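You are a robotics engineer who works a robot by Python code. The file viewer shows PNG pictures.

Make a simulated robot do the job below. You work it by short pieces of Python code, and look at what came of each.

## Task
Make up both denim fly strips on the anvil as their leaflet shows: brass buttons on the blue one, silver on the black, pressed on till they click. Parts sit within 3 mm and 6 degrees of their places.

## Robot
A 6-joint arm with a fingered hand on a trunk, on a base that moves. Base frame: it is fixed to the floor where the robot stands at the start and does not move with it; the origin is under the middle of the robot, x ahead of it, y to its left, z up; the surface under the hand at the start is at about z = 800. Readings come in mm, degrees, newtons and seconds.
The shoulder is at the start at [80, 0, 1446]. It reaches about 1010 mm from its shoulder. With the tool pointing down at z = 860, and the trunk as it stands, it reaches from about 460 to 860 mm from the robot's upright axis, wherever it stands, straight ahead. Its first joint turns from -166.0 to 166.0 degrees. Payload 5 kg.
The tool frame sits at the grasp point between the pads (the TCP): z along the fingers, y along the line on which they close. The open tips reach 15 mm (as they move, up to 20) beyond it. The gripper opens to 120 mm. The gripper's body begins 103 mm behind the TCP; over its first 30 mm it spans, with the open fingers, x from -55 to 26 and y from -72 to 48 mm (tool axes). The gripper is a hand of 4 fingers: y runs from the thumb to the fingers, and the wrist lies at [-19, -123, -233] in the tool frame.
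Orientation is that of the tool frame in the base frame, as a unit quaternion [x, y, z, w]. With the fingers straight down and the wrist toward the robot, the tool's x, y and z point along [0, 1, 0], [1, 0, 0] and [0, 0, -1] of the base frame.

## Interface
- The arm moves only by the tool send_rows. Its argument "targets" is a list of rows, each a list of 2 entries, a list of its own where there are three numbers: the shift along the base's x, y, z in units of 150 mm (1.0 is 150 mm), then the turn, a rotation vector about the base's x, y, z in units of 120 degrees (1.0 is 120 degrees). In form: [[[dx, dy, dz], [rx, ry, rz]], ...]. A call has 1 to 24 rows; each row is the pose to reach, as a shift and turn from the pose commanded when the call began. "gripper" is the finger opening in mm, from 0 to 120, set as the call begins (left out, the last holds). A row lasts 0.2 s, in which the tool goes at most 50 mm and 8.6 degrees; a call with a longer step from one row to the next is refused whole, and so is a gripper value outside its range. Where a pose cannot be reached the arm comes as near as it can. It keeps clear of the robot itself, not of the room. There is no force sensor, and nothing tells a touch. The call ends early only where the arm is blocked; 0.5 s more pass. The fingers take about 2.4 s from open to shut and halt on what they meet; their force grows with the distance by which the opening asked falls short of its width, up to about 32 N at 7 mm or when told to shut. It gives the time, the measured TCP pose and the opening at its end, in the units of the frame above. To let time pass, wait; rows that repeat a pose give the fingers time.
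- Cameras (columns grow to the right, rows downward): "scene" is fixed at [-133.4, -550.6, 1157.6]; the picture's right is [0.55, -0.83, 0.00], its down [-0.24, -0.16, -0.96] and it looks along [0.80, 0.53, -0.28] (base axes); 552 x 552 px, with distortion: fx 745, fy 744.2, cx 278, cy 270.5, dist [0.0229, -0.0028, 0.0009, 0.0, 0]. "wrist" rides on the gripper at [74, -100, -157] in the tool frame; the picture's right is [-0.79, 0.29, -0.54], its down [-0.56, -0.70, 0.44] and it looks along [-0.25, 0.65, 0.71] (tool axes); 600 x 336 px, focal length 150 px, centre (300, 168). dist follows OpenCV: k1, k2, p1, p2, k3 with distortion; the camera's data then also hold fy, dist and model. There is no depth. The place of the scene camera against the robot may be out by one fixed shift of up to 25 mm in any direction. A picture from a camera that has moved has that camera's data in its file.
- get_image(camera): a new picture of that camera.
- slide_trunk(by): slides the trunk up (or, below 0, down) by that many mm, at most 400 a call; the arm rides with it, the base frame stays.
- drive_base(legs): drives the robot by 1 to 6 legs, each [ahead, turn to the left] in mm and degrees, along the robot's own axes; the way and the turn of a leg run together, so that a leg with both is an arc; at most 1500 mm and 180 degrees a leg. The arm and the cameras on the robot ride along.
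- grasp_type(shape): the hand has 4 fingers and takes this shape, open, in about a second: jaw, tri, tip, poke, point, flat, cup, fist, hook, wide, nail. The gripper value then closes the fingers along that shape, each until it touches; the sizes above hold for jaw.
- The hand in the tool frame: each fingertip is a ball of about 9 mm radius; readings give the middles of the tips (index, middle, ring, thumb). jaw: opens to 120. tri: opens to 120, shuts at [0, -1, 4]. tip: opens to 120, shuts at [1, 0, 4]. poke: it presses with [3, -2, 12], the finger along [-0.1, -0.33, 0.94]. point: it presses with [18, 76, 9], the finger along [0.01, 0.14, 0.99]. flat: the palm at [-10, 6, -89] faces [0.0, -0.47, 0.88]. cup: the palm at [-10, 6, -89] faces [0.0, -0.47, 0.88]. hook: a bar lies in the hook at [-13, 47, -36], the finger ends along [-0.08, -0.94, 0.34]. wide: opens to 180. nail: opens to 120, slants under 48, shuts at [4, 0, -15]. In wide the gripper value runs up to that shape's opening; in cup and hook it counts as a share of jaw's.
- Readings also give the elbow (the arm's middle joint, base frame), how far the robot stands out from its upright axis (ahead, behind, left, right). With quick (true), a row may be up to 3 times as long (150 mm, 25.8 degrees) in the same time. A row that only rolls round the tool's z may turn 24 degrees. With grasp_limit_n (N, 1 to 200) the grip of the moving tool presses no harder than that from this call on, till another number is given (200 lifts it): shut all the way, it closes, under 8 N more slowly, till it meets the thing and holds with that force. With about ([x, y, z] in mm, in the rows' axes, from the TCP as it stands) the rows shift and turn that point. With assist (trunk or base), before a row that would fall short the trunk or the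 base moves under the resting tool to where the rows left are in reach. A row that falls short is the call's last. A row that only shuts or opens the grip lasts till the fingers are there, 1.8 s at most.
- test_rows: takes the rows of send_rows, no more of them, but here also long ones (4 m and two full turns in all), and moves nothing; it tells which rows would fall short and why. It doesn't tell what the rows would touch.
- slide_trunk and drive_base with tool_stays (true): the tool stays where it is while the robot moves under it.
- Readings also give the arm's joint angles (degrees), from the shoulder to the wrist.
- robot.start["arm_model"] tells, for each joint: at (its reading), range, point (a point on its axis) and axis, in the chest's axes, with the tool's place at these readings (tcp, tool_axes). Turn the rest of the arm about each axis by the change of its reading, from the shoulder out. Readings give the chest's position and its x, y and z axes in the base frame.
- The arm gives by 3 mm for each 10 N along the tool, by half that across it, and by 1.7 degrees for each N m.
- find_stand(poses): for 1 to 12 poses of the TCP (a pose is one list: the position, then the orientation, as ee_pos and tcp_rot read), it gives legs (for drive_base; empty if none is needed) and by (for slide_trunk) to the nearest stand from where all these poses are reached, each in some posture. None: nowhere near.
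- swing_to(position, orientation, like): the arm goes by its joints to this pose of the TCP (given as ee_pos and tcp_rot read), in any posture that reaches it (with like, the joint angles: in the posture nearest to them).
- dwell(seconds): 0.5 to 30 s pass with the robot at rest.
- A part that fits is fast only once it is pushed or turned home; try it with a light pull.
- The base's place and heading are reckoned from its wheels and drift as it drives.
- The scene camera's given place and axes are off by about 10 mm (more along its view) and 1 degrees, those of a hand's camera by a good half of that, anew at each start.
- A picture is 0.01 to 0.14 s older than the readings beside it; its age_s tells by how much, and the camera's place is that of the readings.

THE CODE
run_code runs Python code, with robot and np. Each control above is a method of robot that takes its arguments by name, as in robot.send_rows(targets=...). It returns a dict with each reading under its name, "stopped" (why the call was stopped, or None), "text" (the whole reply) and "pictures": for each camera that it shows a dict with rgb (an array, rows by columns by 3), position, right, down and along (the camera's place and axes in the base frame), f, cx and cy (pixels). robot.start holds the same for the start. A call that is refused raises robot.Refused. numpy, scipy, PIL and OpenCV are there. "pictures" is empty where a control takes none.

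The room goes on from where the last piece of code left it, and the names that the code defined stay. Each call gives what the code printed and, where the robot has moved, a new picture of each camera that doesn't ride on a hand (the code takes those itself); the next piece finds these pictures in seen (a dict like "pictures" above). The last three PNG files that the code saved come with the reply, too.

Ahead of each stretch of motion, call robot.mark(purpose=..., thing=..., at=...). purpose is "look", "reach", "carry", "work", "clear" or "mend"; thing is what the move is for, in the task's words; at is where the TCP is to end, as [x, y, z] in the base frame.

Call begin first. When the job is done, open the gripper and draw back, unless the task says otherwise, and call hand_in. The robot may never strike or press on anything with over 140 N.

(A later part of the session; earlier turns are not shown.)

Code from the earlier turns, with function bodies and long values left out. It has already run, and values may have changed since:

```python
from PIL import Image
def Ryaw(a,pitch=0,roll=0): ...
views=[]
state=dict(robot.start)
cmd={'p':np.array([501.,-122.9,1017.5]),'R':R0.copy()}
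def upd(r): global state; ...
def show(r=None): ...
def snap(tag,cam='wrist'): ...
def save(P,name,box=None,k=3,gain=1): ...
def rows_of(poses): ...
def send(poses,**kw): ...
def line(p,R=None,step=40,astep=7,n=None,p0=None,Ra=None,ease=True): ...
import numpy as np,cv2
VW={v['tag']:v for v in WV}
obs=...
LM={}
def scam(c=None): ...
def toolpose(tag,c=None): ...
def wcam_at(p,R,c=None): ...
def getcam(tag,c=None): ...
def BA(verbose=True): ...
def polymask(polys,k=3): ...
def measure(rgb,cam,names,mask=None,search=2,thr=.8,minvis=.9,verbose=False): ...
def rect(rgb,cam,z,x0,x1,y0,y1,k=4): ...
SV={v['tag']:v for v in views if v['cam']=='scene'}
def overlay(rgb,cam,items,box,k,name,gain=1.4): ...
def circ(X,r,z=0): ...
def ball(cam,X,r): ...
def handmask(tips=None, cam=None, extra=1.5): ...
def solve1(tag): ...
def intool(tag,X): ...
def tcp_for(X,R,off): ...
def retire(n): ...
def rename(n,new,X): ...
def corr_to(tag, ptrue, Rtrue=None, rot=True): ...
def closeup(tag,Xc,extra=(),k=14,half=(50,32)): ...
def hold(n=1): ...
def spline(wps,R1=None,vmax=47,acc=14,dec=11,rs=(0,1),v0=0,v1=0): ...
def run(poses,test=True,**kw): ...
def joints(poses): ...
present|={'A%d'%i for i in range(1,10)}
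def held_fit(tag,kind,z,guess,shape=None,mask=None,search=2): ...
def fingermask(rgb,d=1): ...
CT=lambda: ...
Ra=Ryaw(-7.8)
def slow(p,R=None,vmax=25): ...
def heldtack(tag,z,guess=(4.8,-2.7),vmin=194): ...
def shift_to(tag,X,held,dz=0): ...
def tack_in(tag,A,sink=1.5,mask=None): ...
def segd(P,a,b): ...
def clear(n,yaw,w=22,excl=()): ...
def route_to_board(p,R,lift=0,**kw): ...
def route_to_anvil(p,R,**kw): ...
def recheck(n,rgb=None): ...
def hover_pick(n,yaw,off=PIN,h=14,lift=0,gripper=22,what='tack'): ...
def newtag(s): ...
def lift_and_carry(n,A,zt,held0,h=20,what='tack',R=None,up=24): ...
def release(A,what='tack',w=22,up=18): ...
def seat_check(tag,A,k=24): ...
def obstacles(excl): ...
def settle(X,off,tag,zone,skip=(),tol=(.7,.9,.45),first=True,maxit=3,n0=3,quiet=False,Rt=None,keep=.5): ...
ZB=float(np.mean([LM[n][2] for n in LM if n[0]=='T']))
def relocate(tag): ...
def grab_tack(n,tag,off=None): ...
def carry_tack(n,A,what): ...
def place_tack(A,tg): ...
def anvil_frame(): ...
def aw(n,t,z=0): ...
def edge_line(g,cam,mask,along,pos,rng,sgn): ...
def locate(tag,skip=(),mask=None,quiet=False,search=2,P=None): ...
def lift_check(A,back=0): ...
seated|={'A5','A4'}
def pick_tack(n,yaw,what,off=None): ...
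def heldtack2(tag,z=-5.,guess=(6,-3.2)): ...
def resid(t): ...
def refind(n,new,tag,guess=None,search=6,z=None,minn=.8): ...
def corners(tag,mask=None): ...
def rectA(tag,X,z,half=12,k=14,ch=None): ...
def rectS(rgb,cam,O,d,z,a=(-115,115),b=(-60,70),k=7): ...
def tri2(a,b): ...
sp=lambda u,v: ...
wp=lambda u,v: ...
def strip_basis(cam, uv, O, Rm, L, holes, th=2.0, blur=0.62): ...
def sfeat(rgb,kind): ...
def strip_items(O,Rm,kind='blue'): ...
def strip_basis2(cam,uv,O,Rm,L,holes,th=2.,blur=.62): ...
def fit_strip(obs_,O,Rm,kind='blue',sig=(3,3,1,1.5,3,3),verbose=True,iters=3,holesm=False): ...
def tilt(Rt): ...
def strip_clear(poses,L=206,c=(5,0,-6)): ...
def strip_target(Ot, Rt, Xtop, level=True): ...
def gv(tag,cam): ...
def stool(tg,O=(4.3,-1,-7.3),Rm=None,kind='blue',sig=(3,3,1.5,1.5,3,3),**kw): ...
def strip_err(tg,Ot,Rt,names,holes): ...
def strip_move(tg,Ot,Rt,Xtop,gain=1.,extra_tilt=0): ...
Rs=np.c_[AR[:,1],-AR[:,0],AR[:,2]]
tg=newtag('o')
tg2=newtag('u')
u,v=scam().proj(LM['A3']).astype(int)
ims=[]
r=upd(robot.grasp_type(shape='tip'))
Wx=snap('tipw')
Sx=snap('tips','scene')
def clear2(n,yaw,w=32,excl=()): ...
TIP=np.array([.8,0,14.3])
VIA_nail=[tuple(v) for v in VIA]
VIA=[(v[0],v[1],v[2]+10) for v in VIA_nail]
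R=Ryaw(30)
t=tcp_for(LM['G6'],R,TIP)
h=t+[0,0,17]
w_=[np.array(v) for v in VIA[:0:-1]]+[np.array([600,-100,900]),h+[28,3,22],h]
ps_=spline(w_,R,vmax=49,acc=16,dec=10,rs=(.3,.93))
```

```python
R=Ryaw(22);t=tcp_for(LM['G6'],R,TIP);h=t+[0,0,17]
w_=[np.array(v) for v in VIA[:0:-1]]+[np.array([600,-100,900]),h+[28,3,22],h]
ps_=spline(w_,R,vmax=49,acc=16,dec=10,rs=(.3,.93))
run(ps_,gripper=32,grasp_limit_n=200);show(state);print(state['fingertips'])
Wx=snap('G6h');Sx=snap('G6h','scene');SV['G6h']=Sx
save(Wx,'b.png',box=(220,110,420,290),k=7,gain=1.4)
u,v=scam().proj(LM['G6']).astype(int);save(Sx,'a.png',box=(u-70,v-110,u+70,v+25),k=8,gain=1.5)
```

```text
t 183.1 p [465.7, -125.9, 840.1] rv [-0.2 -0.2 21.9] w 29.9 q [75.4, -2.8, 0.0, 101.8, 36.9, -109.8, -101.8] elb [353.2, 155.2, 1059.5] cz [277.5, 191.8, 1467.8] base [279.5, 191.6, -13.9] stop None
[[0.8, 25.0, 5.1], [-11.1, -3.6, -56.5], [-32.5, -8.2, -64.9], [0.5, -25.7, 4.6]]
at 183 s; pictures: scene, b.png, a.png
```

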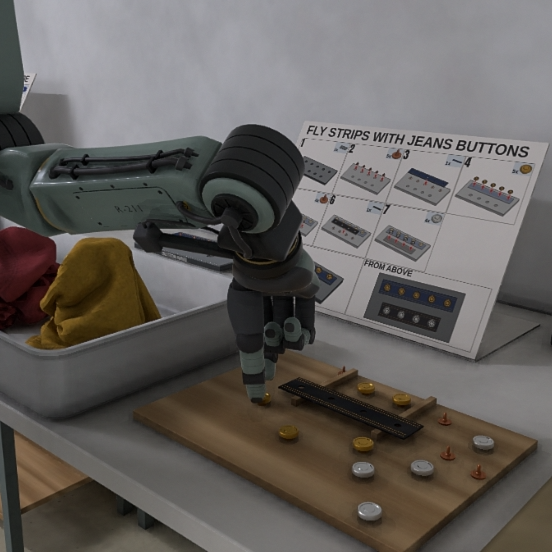

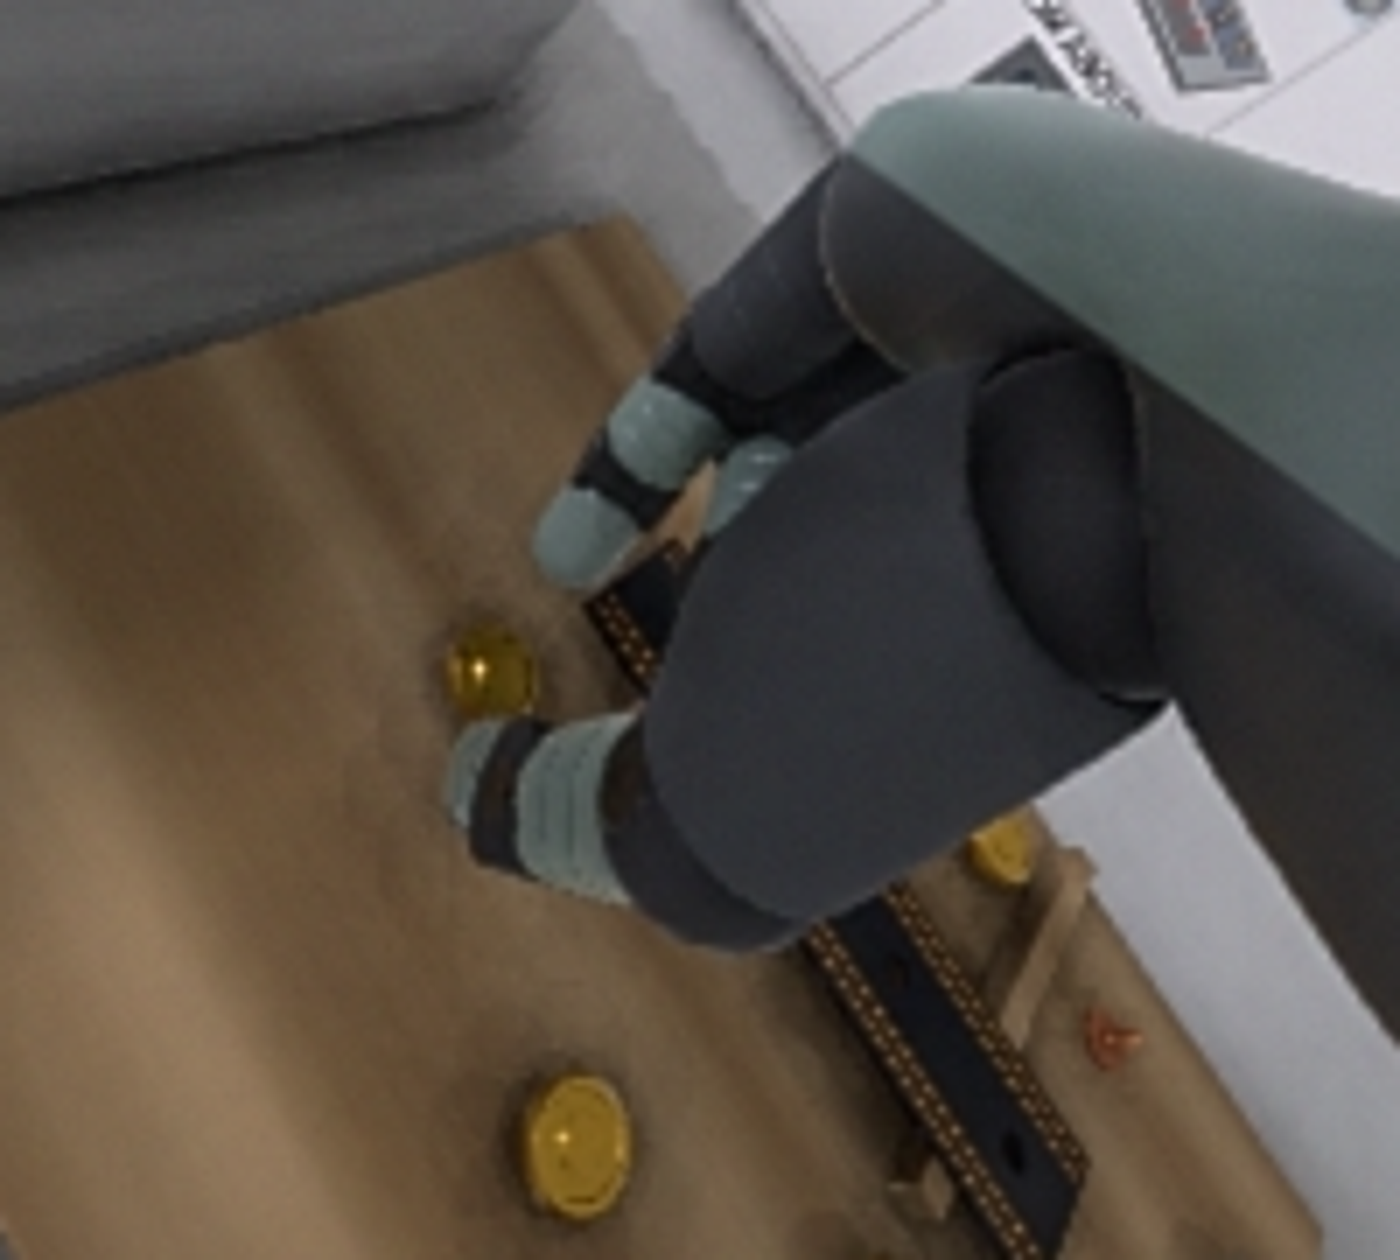

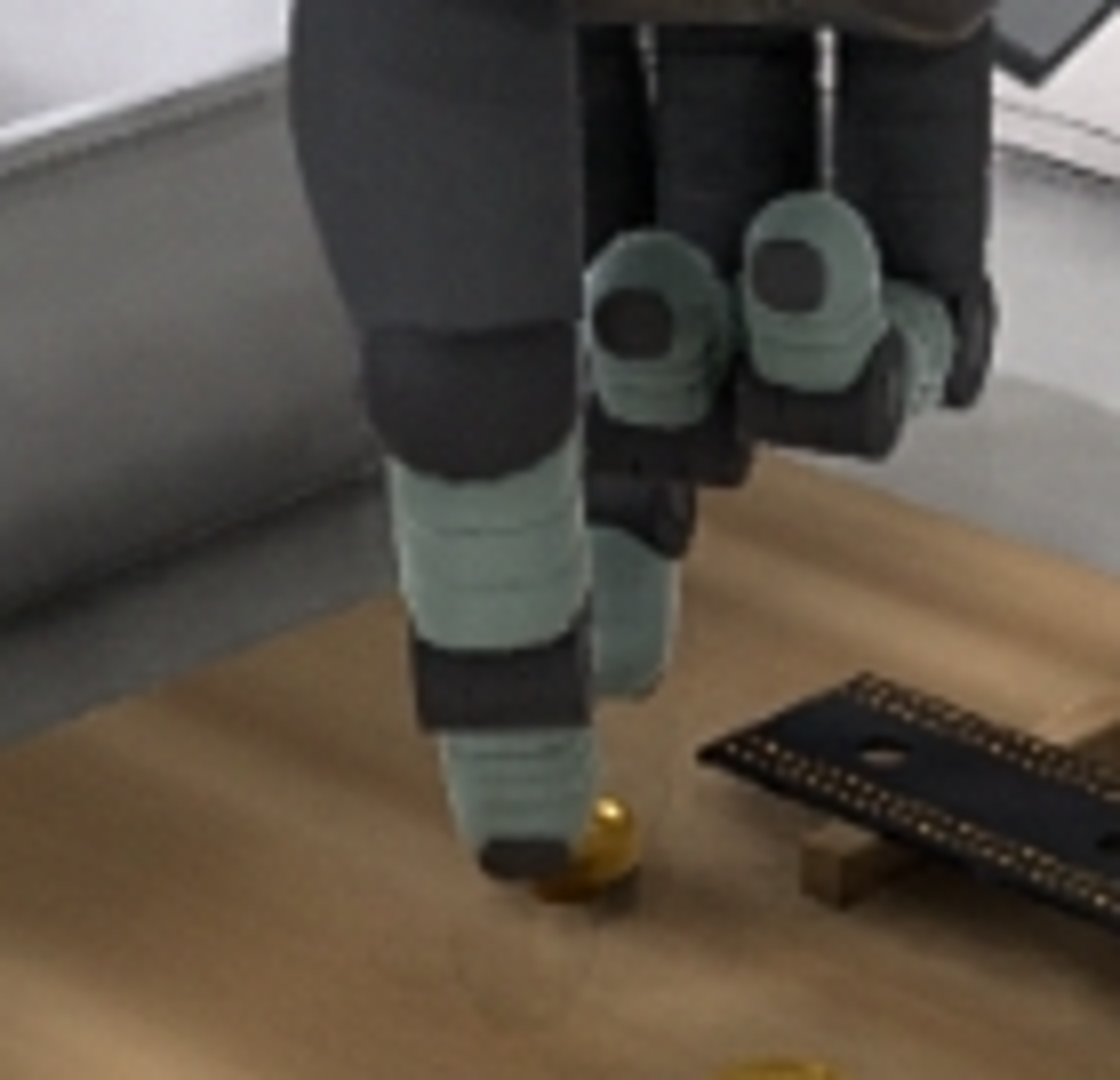

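```python
handmask_nail=handmask
def handmask_tip(tips=None,extra=1.):
    tips=np.array(state['fingertips'] if tips is None else tips);c=CT()
    m=polymask([[(1800,480),(1600,505),(1400,420),(1200,395),(1090,358),(1030,370),(955,455),(925,490),(945,560),(925,640),(905,700),(915,720),(990,748),(1040,735),(1170,645),(1280,820),(1470,935),(1530,1008),(1800,1008)]]).astype(np.uint8)
    for t,d,r,r2 in((tips[0],[3,20,-42],9.8,10.5),(tips[3],[0,-8,-28],10.5,13)):
        pts=np.concatenate([c.proj(ball(c,t,r+extra)),c.proj(ball(c,t+d,r2+extra))])
        cv2.fillConvexPoly(m,cv2.convexHull(np.round(pts*16).astype(np.int32)),0,8,4)
    pts=np.concatenate([c.proj(ball(c,tips[3]+[0,-8,-28],13+extra)),c.proj(ball(c,np.array([0,-41,-62.]),13.5+extra))])
    cv2.fillConvexPoly(m,cv2.convexHull(np.round(pts*16).astype(np.int32)),0,8,4)
    return m>0
def handmask(tips=None,cam=None,extra=None):
    tips=np.array(state['fingertips'] if tips is None else tips)
    return handmask_nail(tips) if tips[0][2]<-5 else handmask_tip(tips)
locate('G6h',P=Wx);print(obs['G6h'].keys(),resid('G6h'));print(intool('G6h',LM['G6']))
m=handmask();im=Wx['rgb'].copy();im[~m]=(im[~m]*.6+[90,0,0]).clip(0,255);save(im,'b.png',box=(220,110,420,290),k=7,gain=1.4)
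```

```text
G6h n 5 rms 0.16 p [ 466.36 -125.49  840.97] err [ 0.31  0.56 -0.3 ] [-0.16 -0.27 -0.15] w 29.9 tips [0.8, 25.0, 5.1] [0.5, -25.7, 4.6]
dict_keys(['G3', 'T7', 'T8', 'G2', 'V3']) {'G3': [0.19, 0.15], 'T7': [0.06, 0.0], 'T8': [0.19, 0.15], 'G2': [-0.17, -0.2], 'V3': [-0.22, -0.16]}
[ 0.5 -0.6 31. ]
at 183 s; pictures: b.png
```

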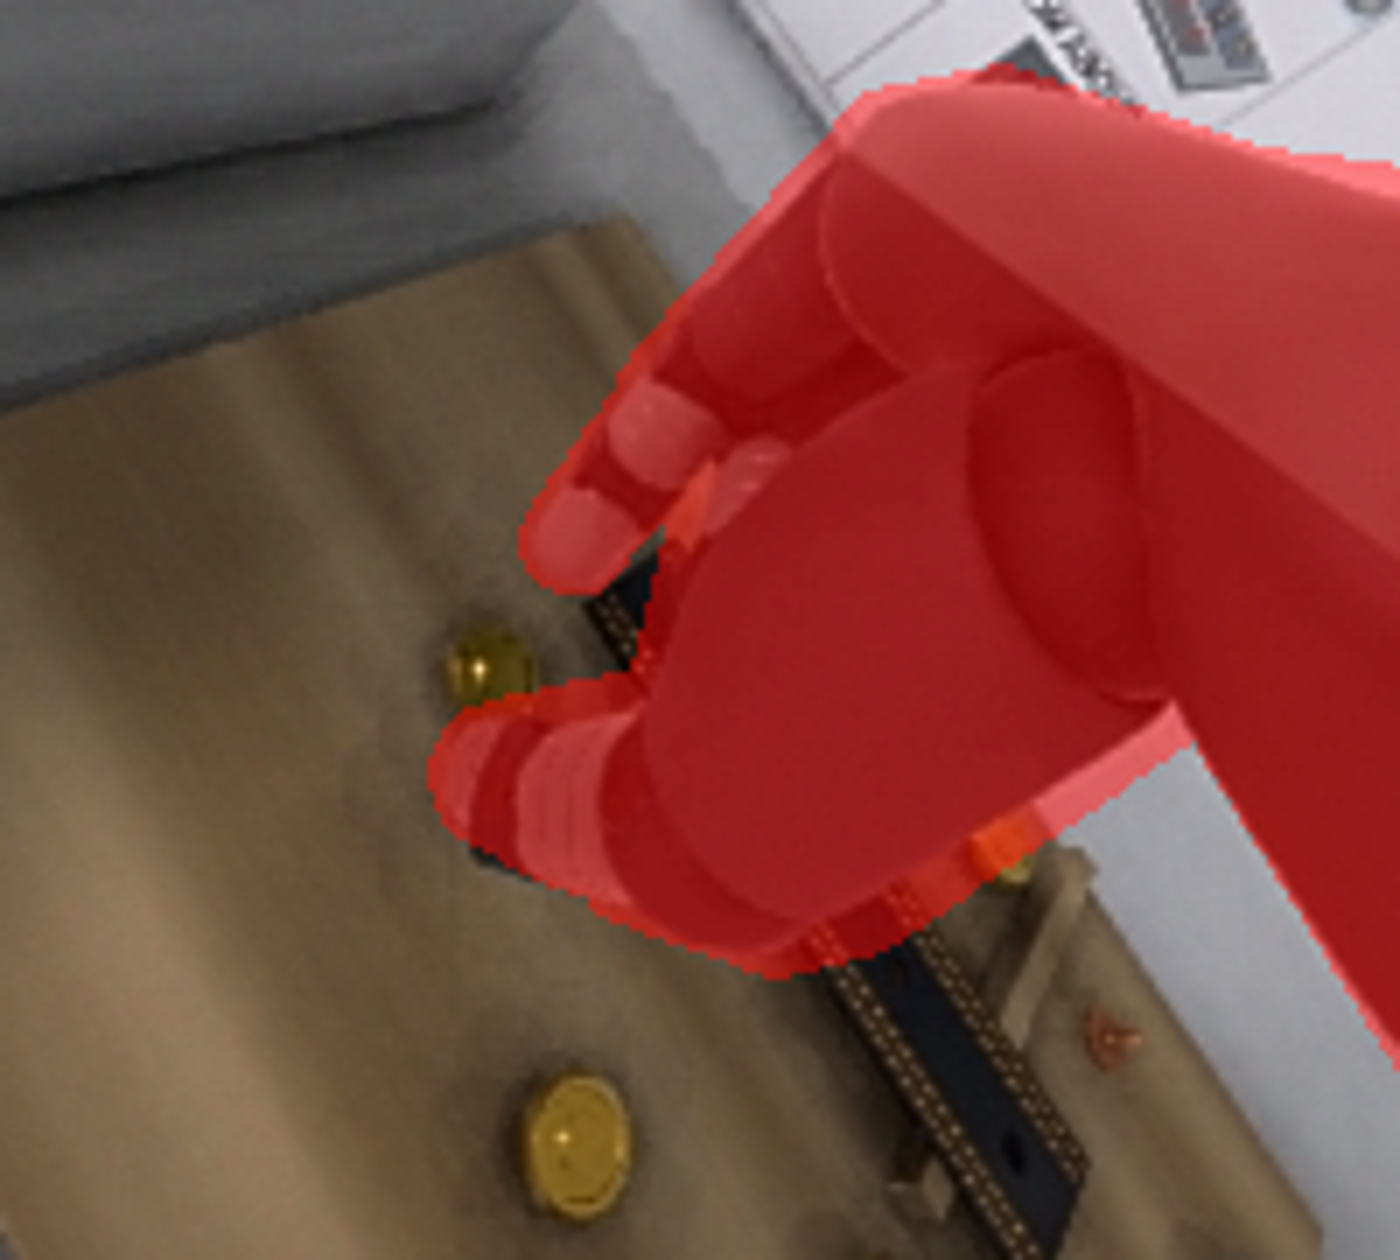

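```python
p,R=toolpose('G6h');tips=np.array(state['fingertips']);c=scam()
def sil(c,X,r):
    d=X-c.C;d/=np.linalg.norm(d);a=np.cross(d,[0,0,1.]);a/=np.linalg.norm(a);b=np.cross(d,a);t=np.linspace(0,2*np.pi,40)
    return X+r*(np.outer(np.cos(t),a)+np.outer(np.sin(t),b))
it=[(sil(c,p+R@tips[i],r),col) for i in(0,3) for r,col in((9,(0,255,0)),(11,(255,0,0)))]+[(circ(LM['G6']+[0,0,z],9.5),(0,255,255)) for z in(6,9)]
u,v=c.proj(LM['G6']).astype(int);overlay(Sx['rgb'],c,it,(u-30,v-45,u+25,v+10),20,'a.png',1.8);
```

```text
at 183 s; pictures: a.png
```

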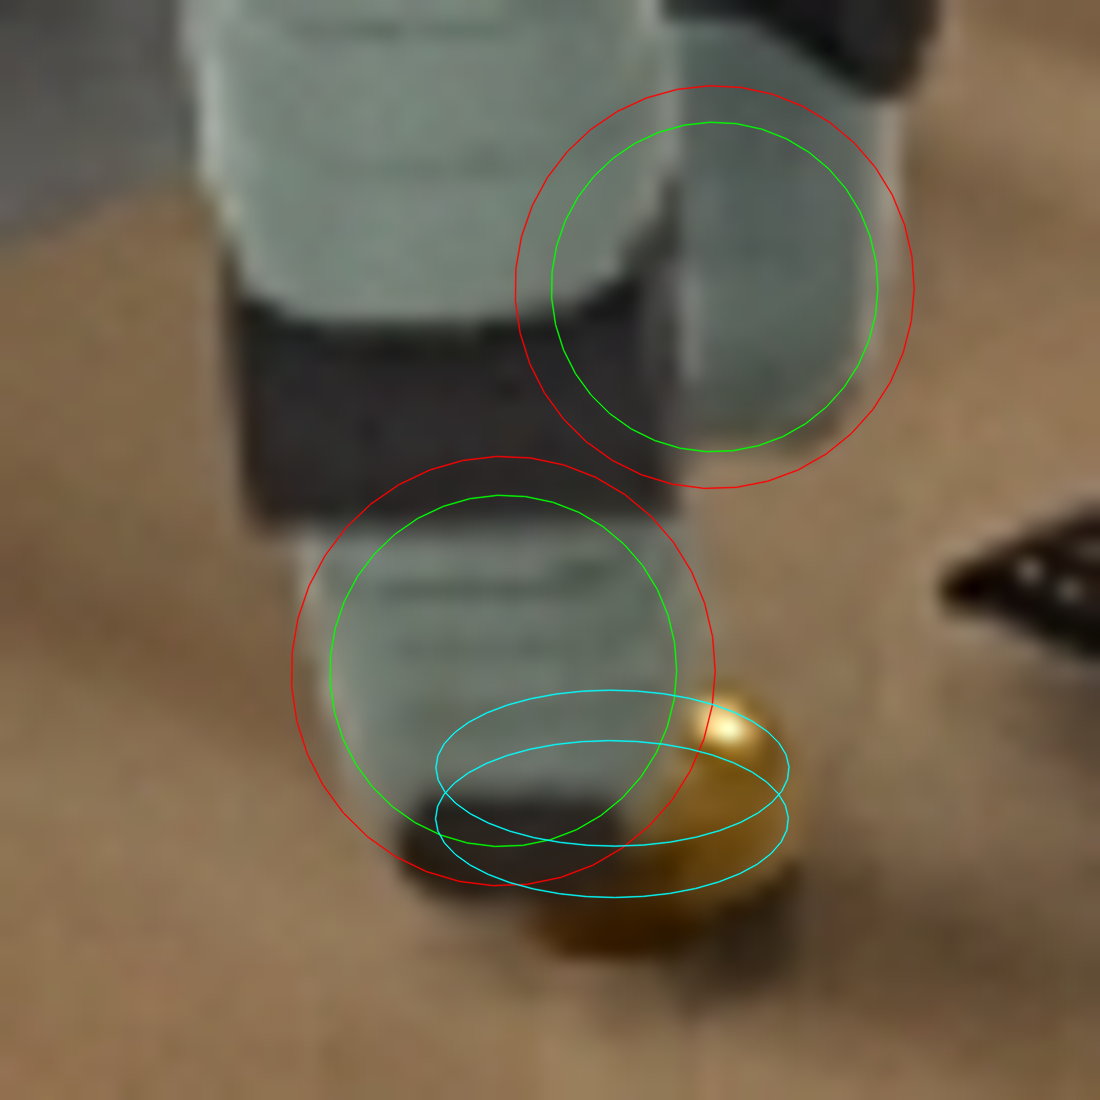

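```python
TIP=np.array([.7,.2,14.9])
tg=settle(LM['G6'],TIP,'G6h','board',tol=(.9,2,.55))
send(hold(2),gripper=0,grasp_limit_n=16)
tg=newtag('g');locate(tg,skip=['G6']);print(intool(tg,LM['G6']))
def closeup2(tag,Xc,extra=(),k=14,half=(40,28),wb=(270,180,315,236)):
    Sx=snap(tag,'scene');SV[tag]=Sx;u,v=scam().proj(Xc).astype(int)
    a=overlay(Sx['rgb'],scam(),extra,(max(0,u-half[0]),max(0,v-half[1]-8),min(552,u+half[0]),min(552,v+half[1]-8)),k,None,1.6)
    b=overlay(VW[tag]['rgb'],getcam(tag),extra,(wb[0],wb[1],wb[2],wb[1]+a.shape[0]//k),k,None,1.7)
    im=np.hstack([a,b]);Image.fromarray(im).save('c_%s.png'%tag);return im
_=closeup2(tg,LM['G6'],[(circ(LM['G6']+[0,0,9],9.5),(0,255,255))])
```

```text
s_63 n 5 rms 0.06 p [ 466.41 -125.63  825.49] err [1.01 0.48 0.96] [-0.15 -0.47 -0.14] w 30.0 tips [0.8, 23.5, 5.2] [0.5, -25.7, 4.6]
   off by [-0.06, -0.79, 0.61]
s_64 n 5 rms 0.11 p [ 465.67 -125.86  825.87] err [0.87 0.56 1.86] [-0.02 -0.51 -0.16] w 31.9 tips [1.0, 25.2, 4.8] [0.1, -24.7, 3.0]
   off by [-0.16, -0.05, 0.99]
s_65 n 6 rms 0.18 p [ 464.75 -125.84  825.7 ] err [-0.07  0.71  2.53] [-0.1  -0.53 -0.04] w 33.3 tips [0.8, 26.1, 5.7] [1.0, -26.3, 2.4]
   off by [-0.5, 0.81, 0.83]
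g_66 n 5 rms 0.06 p [ 465.96 -125.66  826.31] err [1.15 0.89 3.15] [ 0.05 -0.84 -0.08] w 18.0 tips [1.7, 21.5, 6.0] [0.3, -19.6, 4.1]
[ 0.5 -0.3 16.3]
at 186 s; pictures: scene, c_g_66.png
```

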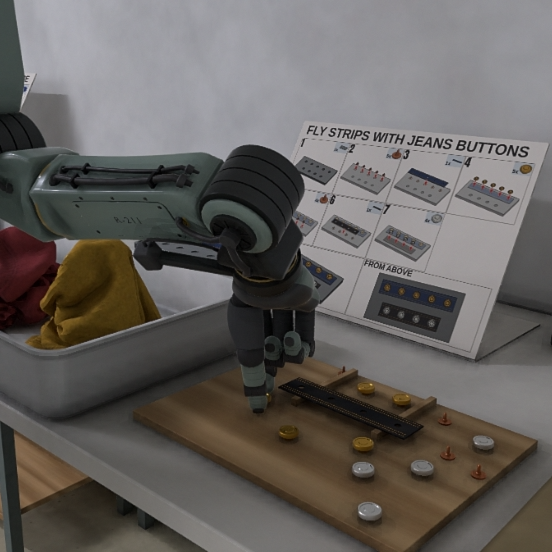

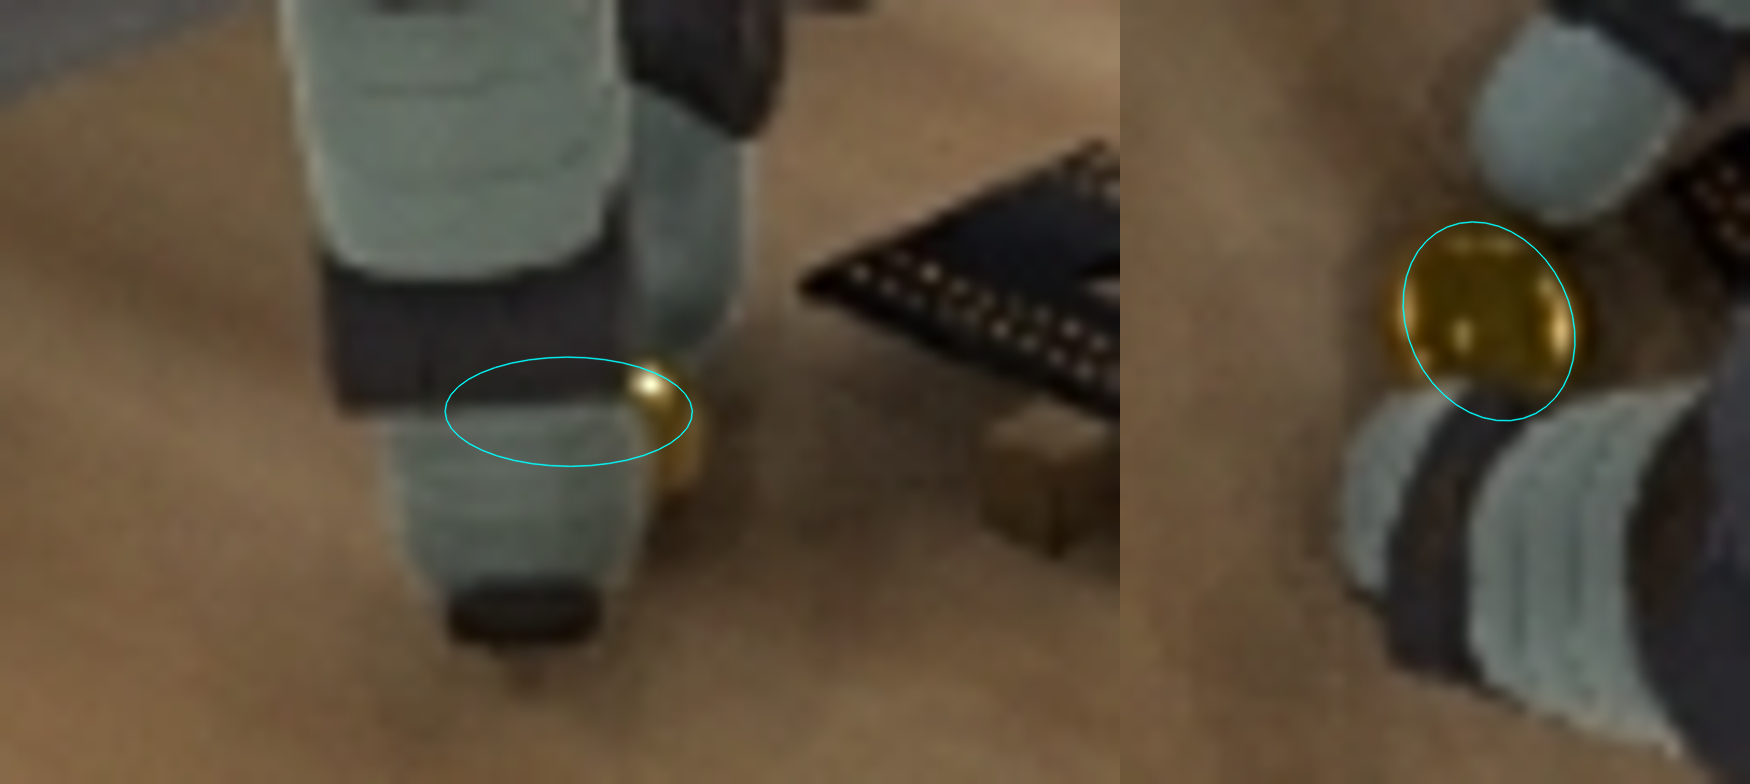

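```python
TB=lambda A:tcp_for(LM[A]+[0,0,2],Ra,[.7,0,16])
robot.mark(purpose='carry',thing='brass button',at=TB('A1').tolist())
c=cmd['p'].copy();send([(c+[0,0,z],cmd['R']) for z in(6,17,27)]);retire('G6')
tg=newtag('l');locate(tg);p,R=toolpose(tg)
Xh=p+R@[.5,-.3,16.3]
_=closeup2(tg,Xh,[(circ(Xh+[0,0,9],9.5),(0,255,255))])
```

```text
l_67 n 5 rms 0.17 p [ 464.51 -125.98  849.81] err [-0.31  0.57 -0.35] [-0.15 -0.28 -0.14] w 2.2 tips [2.9, 9.2, 5.0] [0.3, -10.7, 2.8]
at 187 s; pictures: scene, c_l_67.png
```

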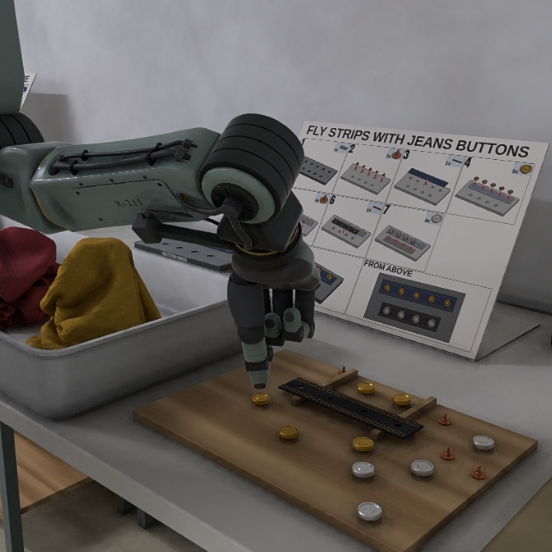

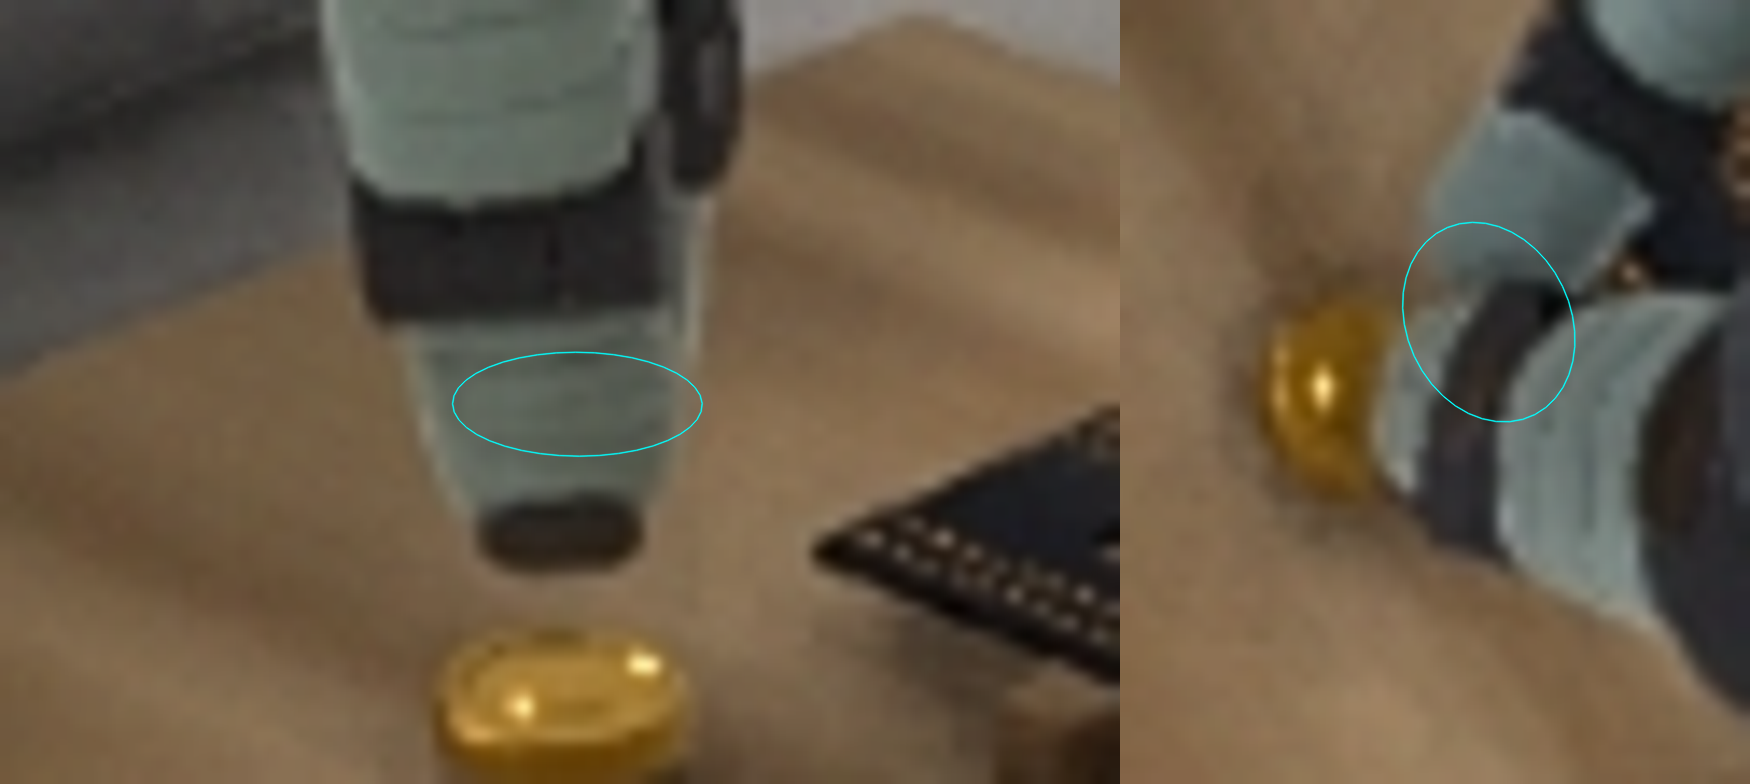

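```python
present.add('G6');recheck('G6')
ims=[np.mean([snap('x','scene')['rgb'].astype(float) for i in range(6)],0)]
avg=ims[0];del views[-6:]
c=scam();out=[]
for n in('V4','V1','G2','G3'):
    X=LM[n];u,v=c.proj(X+[0,0,5]).astype(int)
    d=X-c.C;d[2]=0;d/=np.linalg.norm(d);a=np.cross(d,[0,0,1.])
    it=[(np.array([X+a*11+[0,0,z],X+a*13+[0,0,z]]),(0,255,0)) for z in(0,5,10)]+[(np.array([X-a*11+[0,0,z],X-a*13+[0,0,z]]),(0,255,0)) for z in(0,5,10)]+[(np.array([X-d*9.5+[0,0,z]-a*.7,X-d*9.5+[0,0,z]+a*.7]),(255,0,0)) for z in(5,10)]+[(circ(X,4.5)[::2],(0,0,255))]
    out.append(overlay(avg,c,it,(u-18,v-14,u+18,v+14),24,None,1.6))
Image.fromarray(np.vstack([np.hstack(out[:2]),np.hstack(out[2:])])).save('a.png')
u,v=c.proj(LM['G6']).astype(int);save(avg,'b.png',box=(u-30,v-50,u+40,v+15),k=16,gain=1.7)
```

```text
G6 scene offset px [-1.61, 1.26]
at 187 s; pictures: a.png, b.png
```

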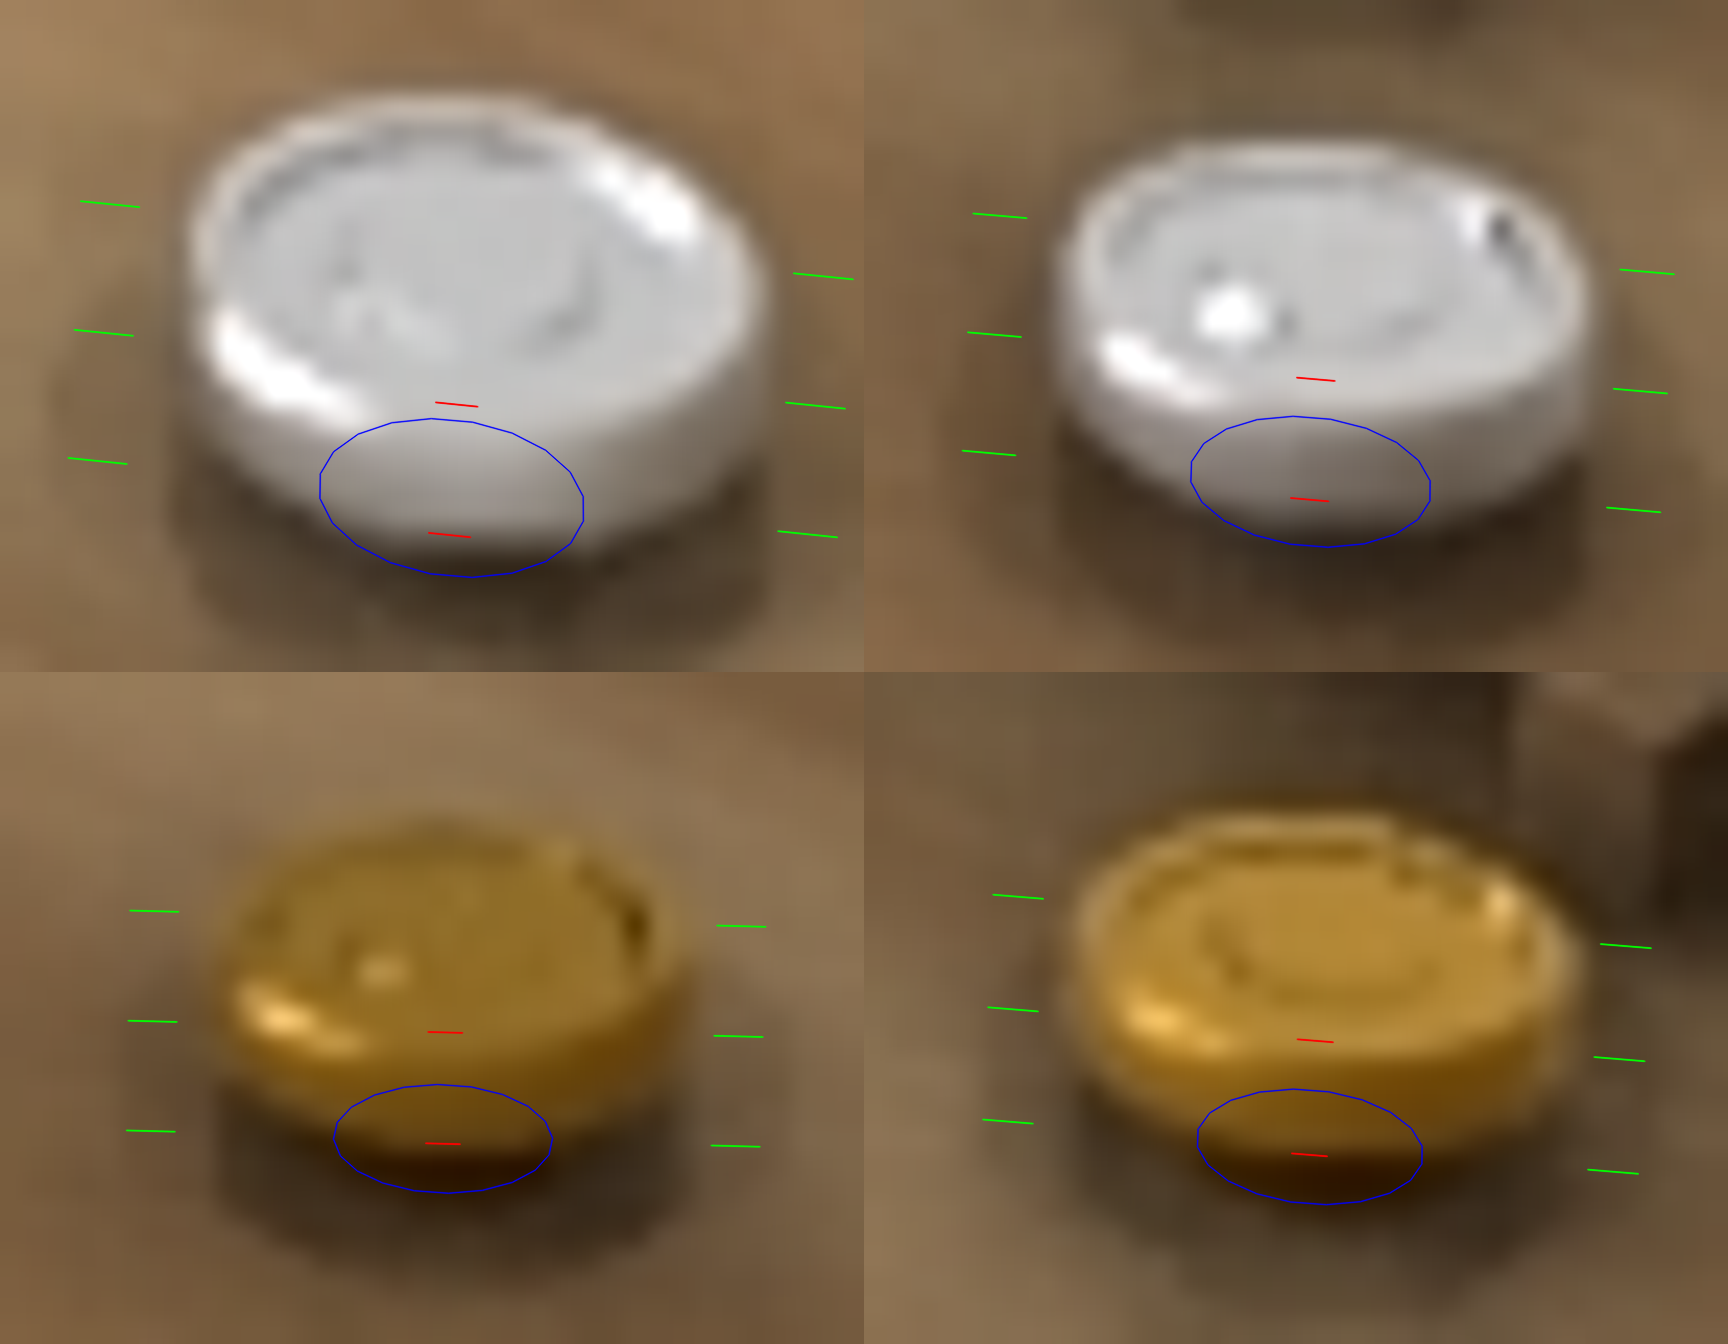

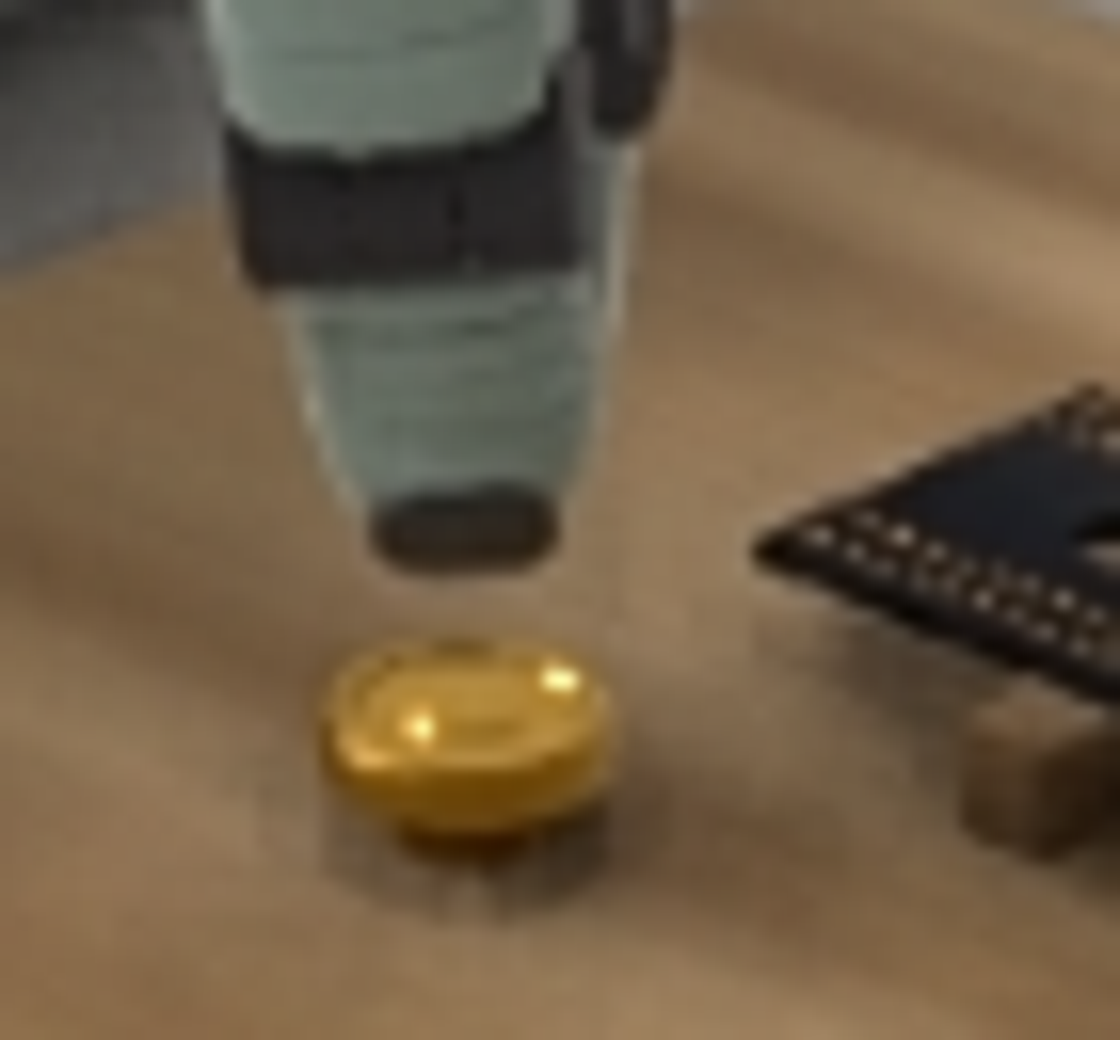

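```python
o=measure(snap('chk','scene')['rgb'],scam(),['G6'],search=4);X=scam().onz(np.array(o['G6'][:2])-[.15,.08],ZB);print(X,X-LM['G6']);rename('G6','G7',X)
robot.mark(purpose='mend',thing='brass button',at=tcp_for(X,cmd['R'],[4.2,-1,1.6]).tolist())
r=upd(robot.grasp_type(shape='nail'));print(r['width'],r['fingertips'])
VIA=VIA_nail
BUT=np.array([4.2,-1,1.6])
t=tcp_for(LM['G7'],cmd['R'],BUT)
c=cmd['p'].copy();h=t+[0,0,15]
ps_=[(c+(h-c)*s,cmd['R']) for s in(0.01,.03,.06,.1,.16,.25,.38,.55,.75,.92,1)]
send(ps_,gripper=25,grasp_limit_n=200);locate('G7h');print(intool('G7h',LM['G7']),resid('G7h'))
_=closeup2('G7h',LM['G7'],[(circ(LM['G7']+[0,0,9],10),(0,255,255))],wb=(275,170,320,0))
```

```text
[ 462.4 -125.3  810. ] [-3.3  0.   0.1]
111.8 [[0.3, 65.1, 3.9], [-11.0, -5.6, -56.2], [-32.1, -7.7, -65.1], [-0.1, -67.3, 3.1]]
G7h n 5 rms 0.11 p [ 463.99 -128.11  827.96] err [-0.92  0.68  1.33] [-0.13 -0.33 -0.11] w 25.3 tips [3.7, 22.4, -14.7] [2.7, -23.1, -15.6]
[ 3.3 -0.5 17.9] {'G3': [0.0, -0.03], 'T7': [0.05, -0.04], 'T8': [0.21, 0.14], 'G2': [-0.05, -0.0], 'V3': [-0.24, -0.04]}
at 192 s; pictures: scene, c_G7h.png
```

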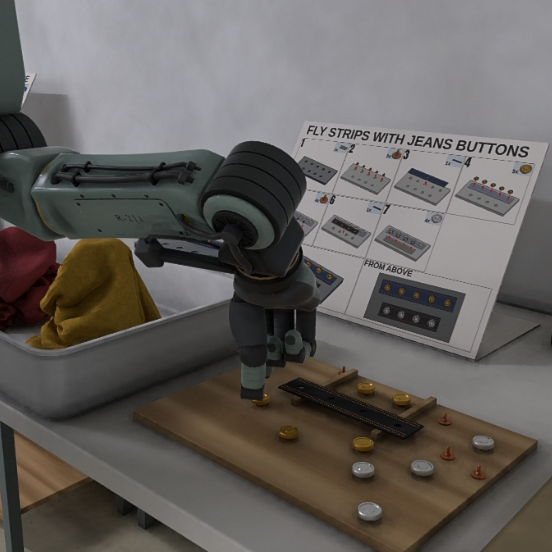

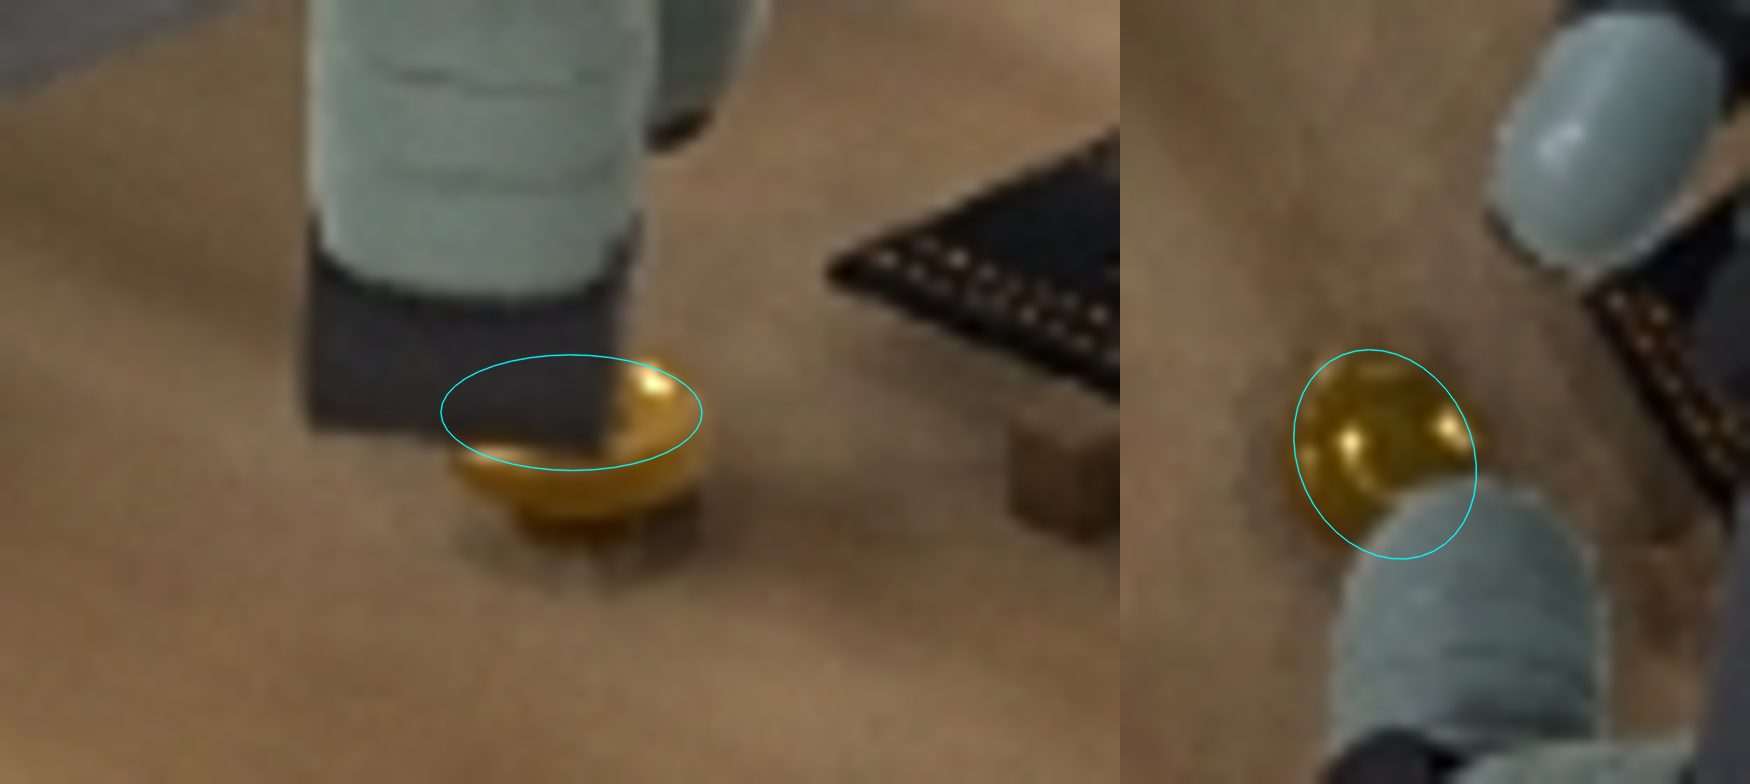

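```python
tg=settle(LM['G7'],BUT,'G7h','board',tol=(.9,2,.6))
send(hold(2),gripper=0,grasp_limit_n=5)
tg=newtag('g');locate(tg,skip=['G7']);print(intool(tg,LM['G7']))
_=closeup2(tg,LM['G7'],[(circ(LM['G7']+[0,0,9],10),(0,255,255))],wb=(275,170,320,0))
```

```text
s_68 n 5 rms 0.06 p [ 464.06 -127.9   810.93] err [-1.1   1.09  0.45] [-0.19 -0.33 -0.24] w 25.3 tips [3.7, 22.4, -14.7] [2.7, -23.1, -15.6]
   off by [-1.15, 0.44, -0.71]
s_69 n 5 rms 0.05 p [ 465.38 -128.32  811.13] err [-0.48  1.44  0.03] [-0.15 -0.26 -0.21] w 25.3 tips [3.7, 22.4, -14.7] [2.7, -23.1, -15.6]
   off by [-0.27, -0.63, -0.52]
g_70 n 5 rms 0.11 p [ 465.38 -128.3   811.61] err [-0.49  1.46  0.5 ] [-0.16 -0.32 -0.21] w 11.9 tips [4.5, 14.7, -14.3] [3.4, -18.4, -17.1]
[ 3.9 -1.6  1.5]
at 195 s; pictures: scene, c_g_70.png
```

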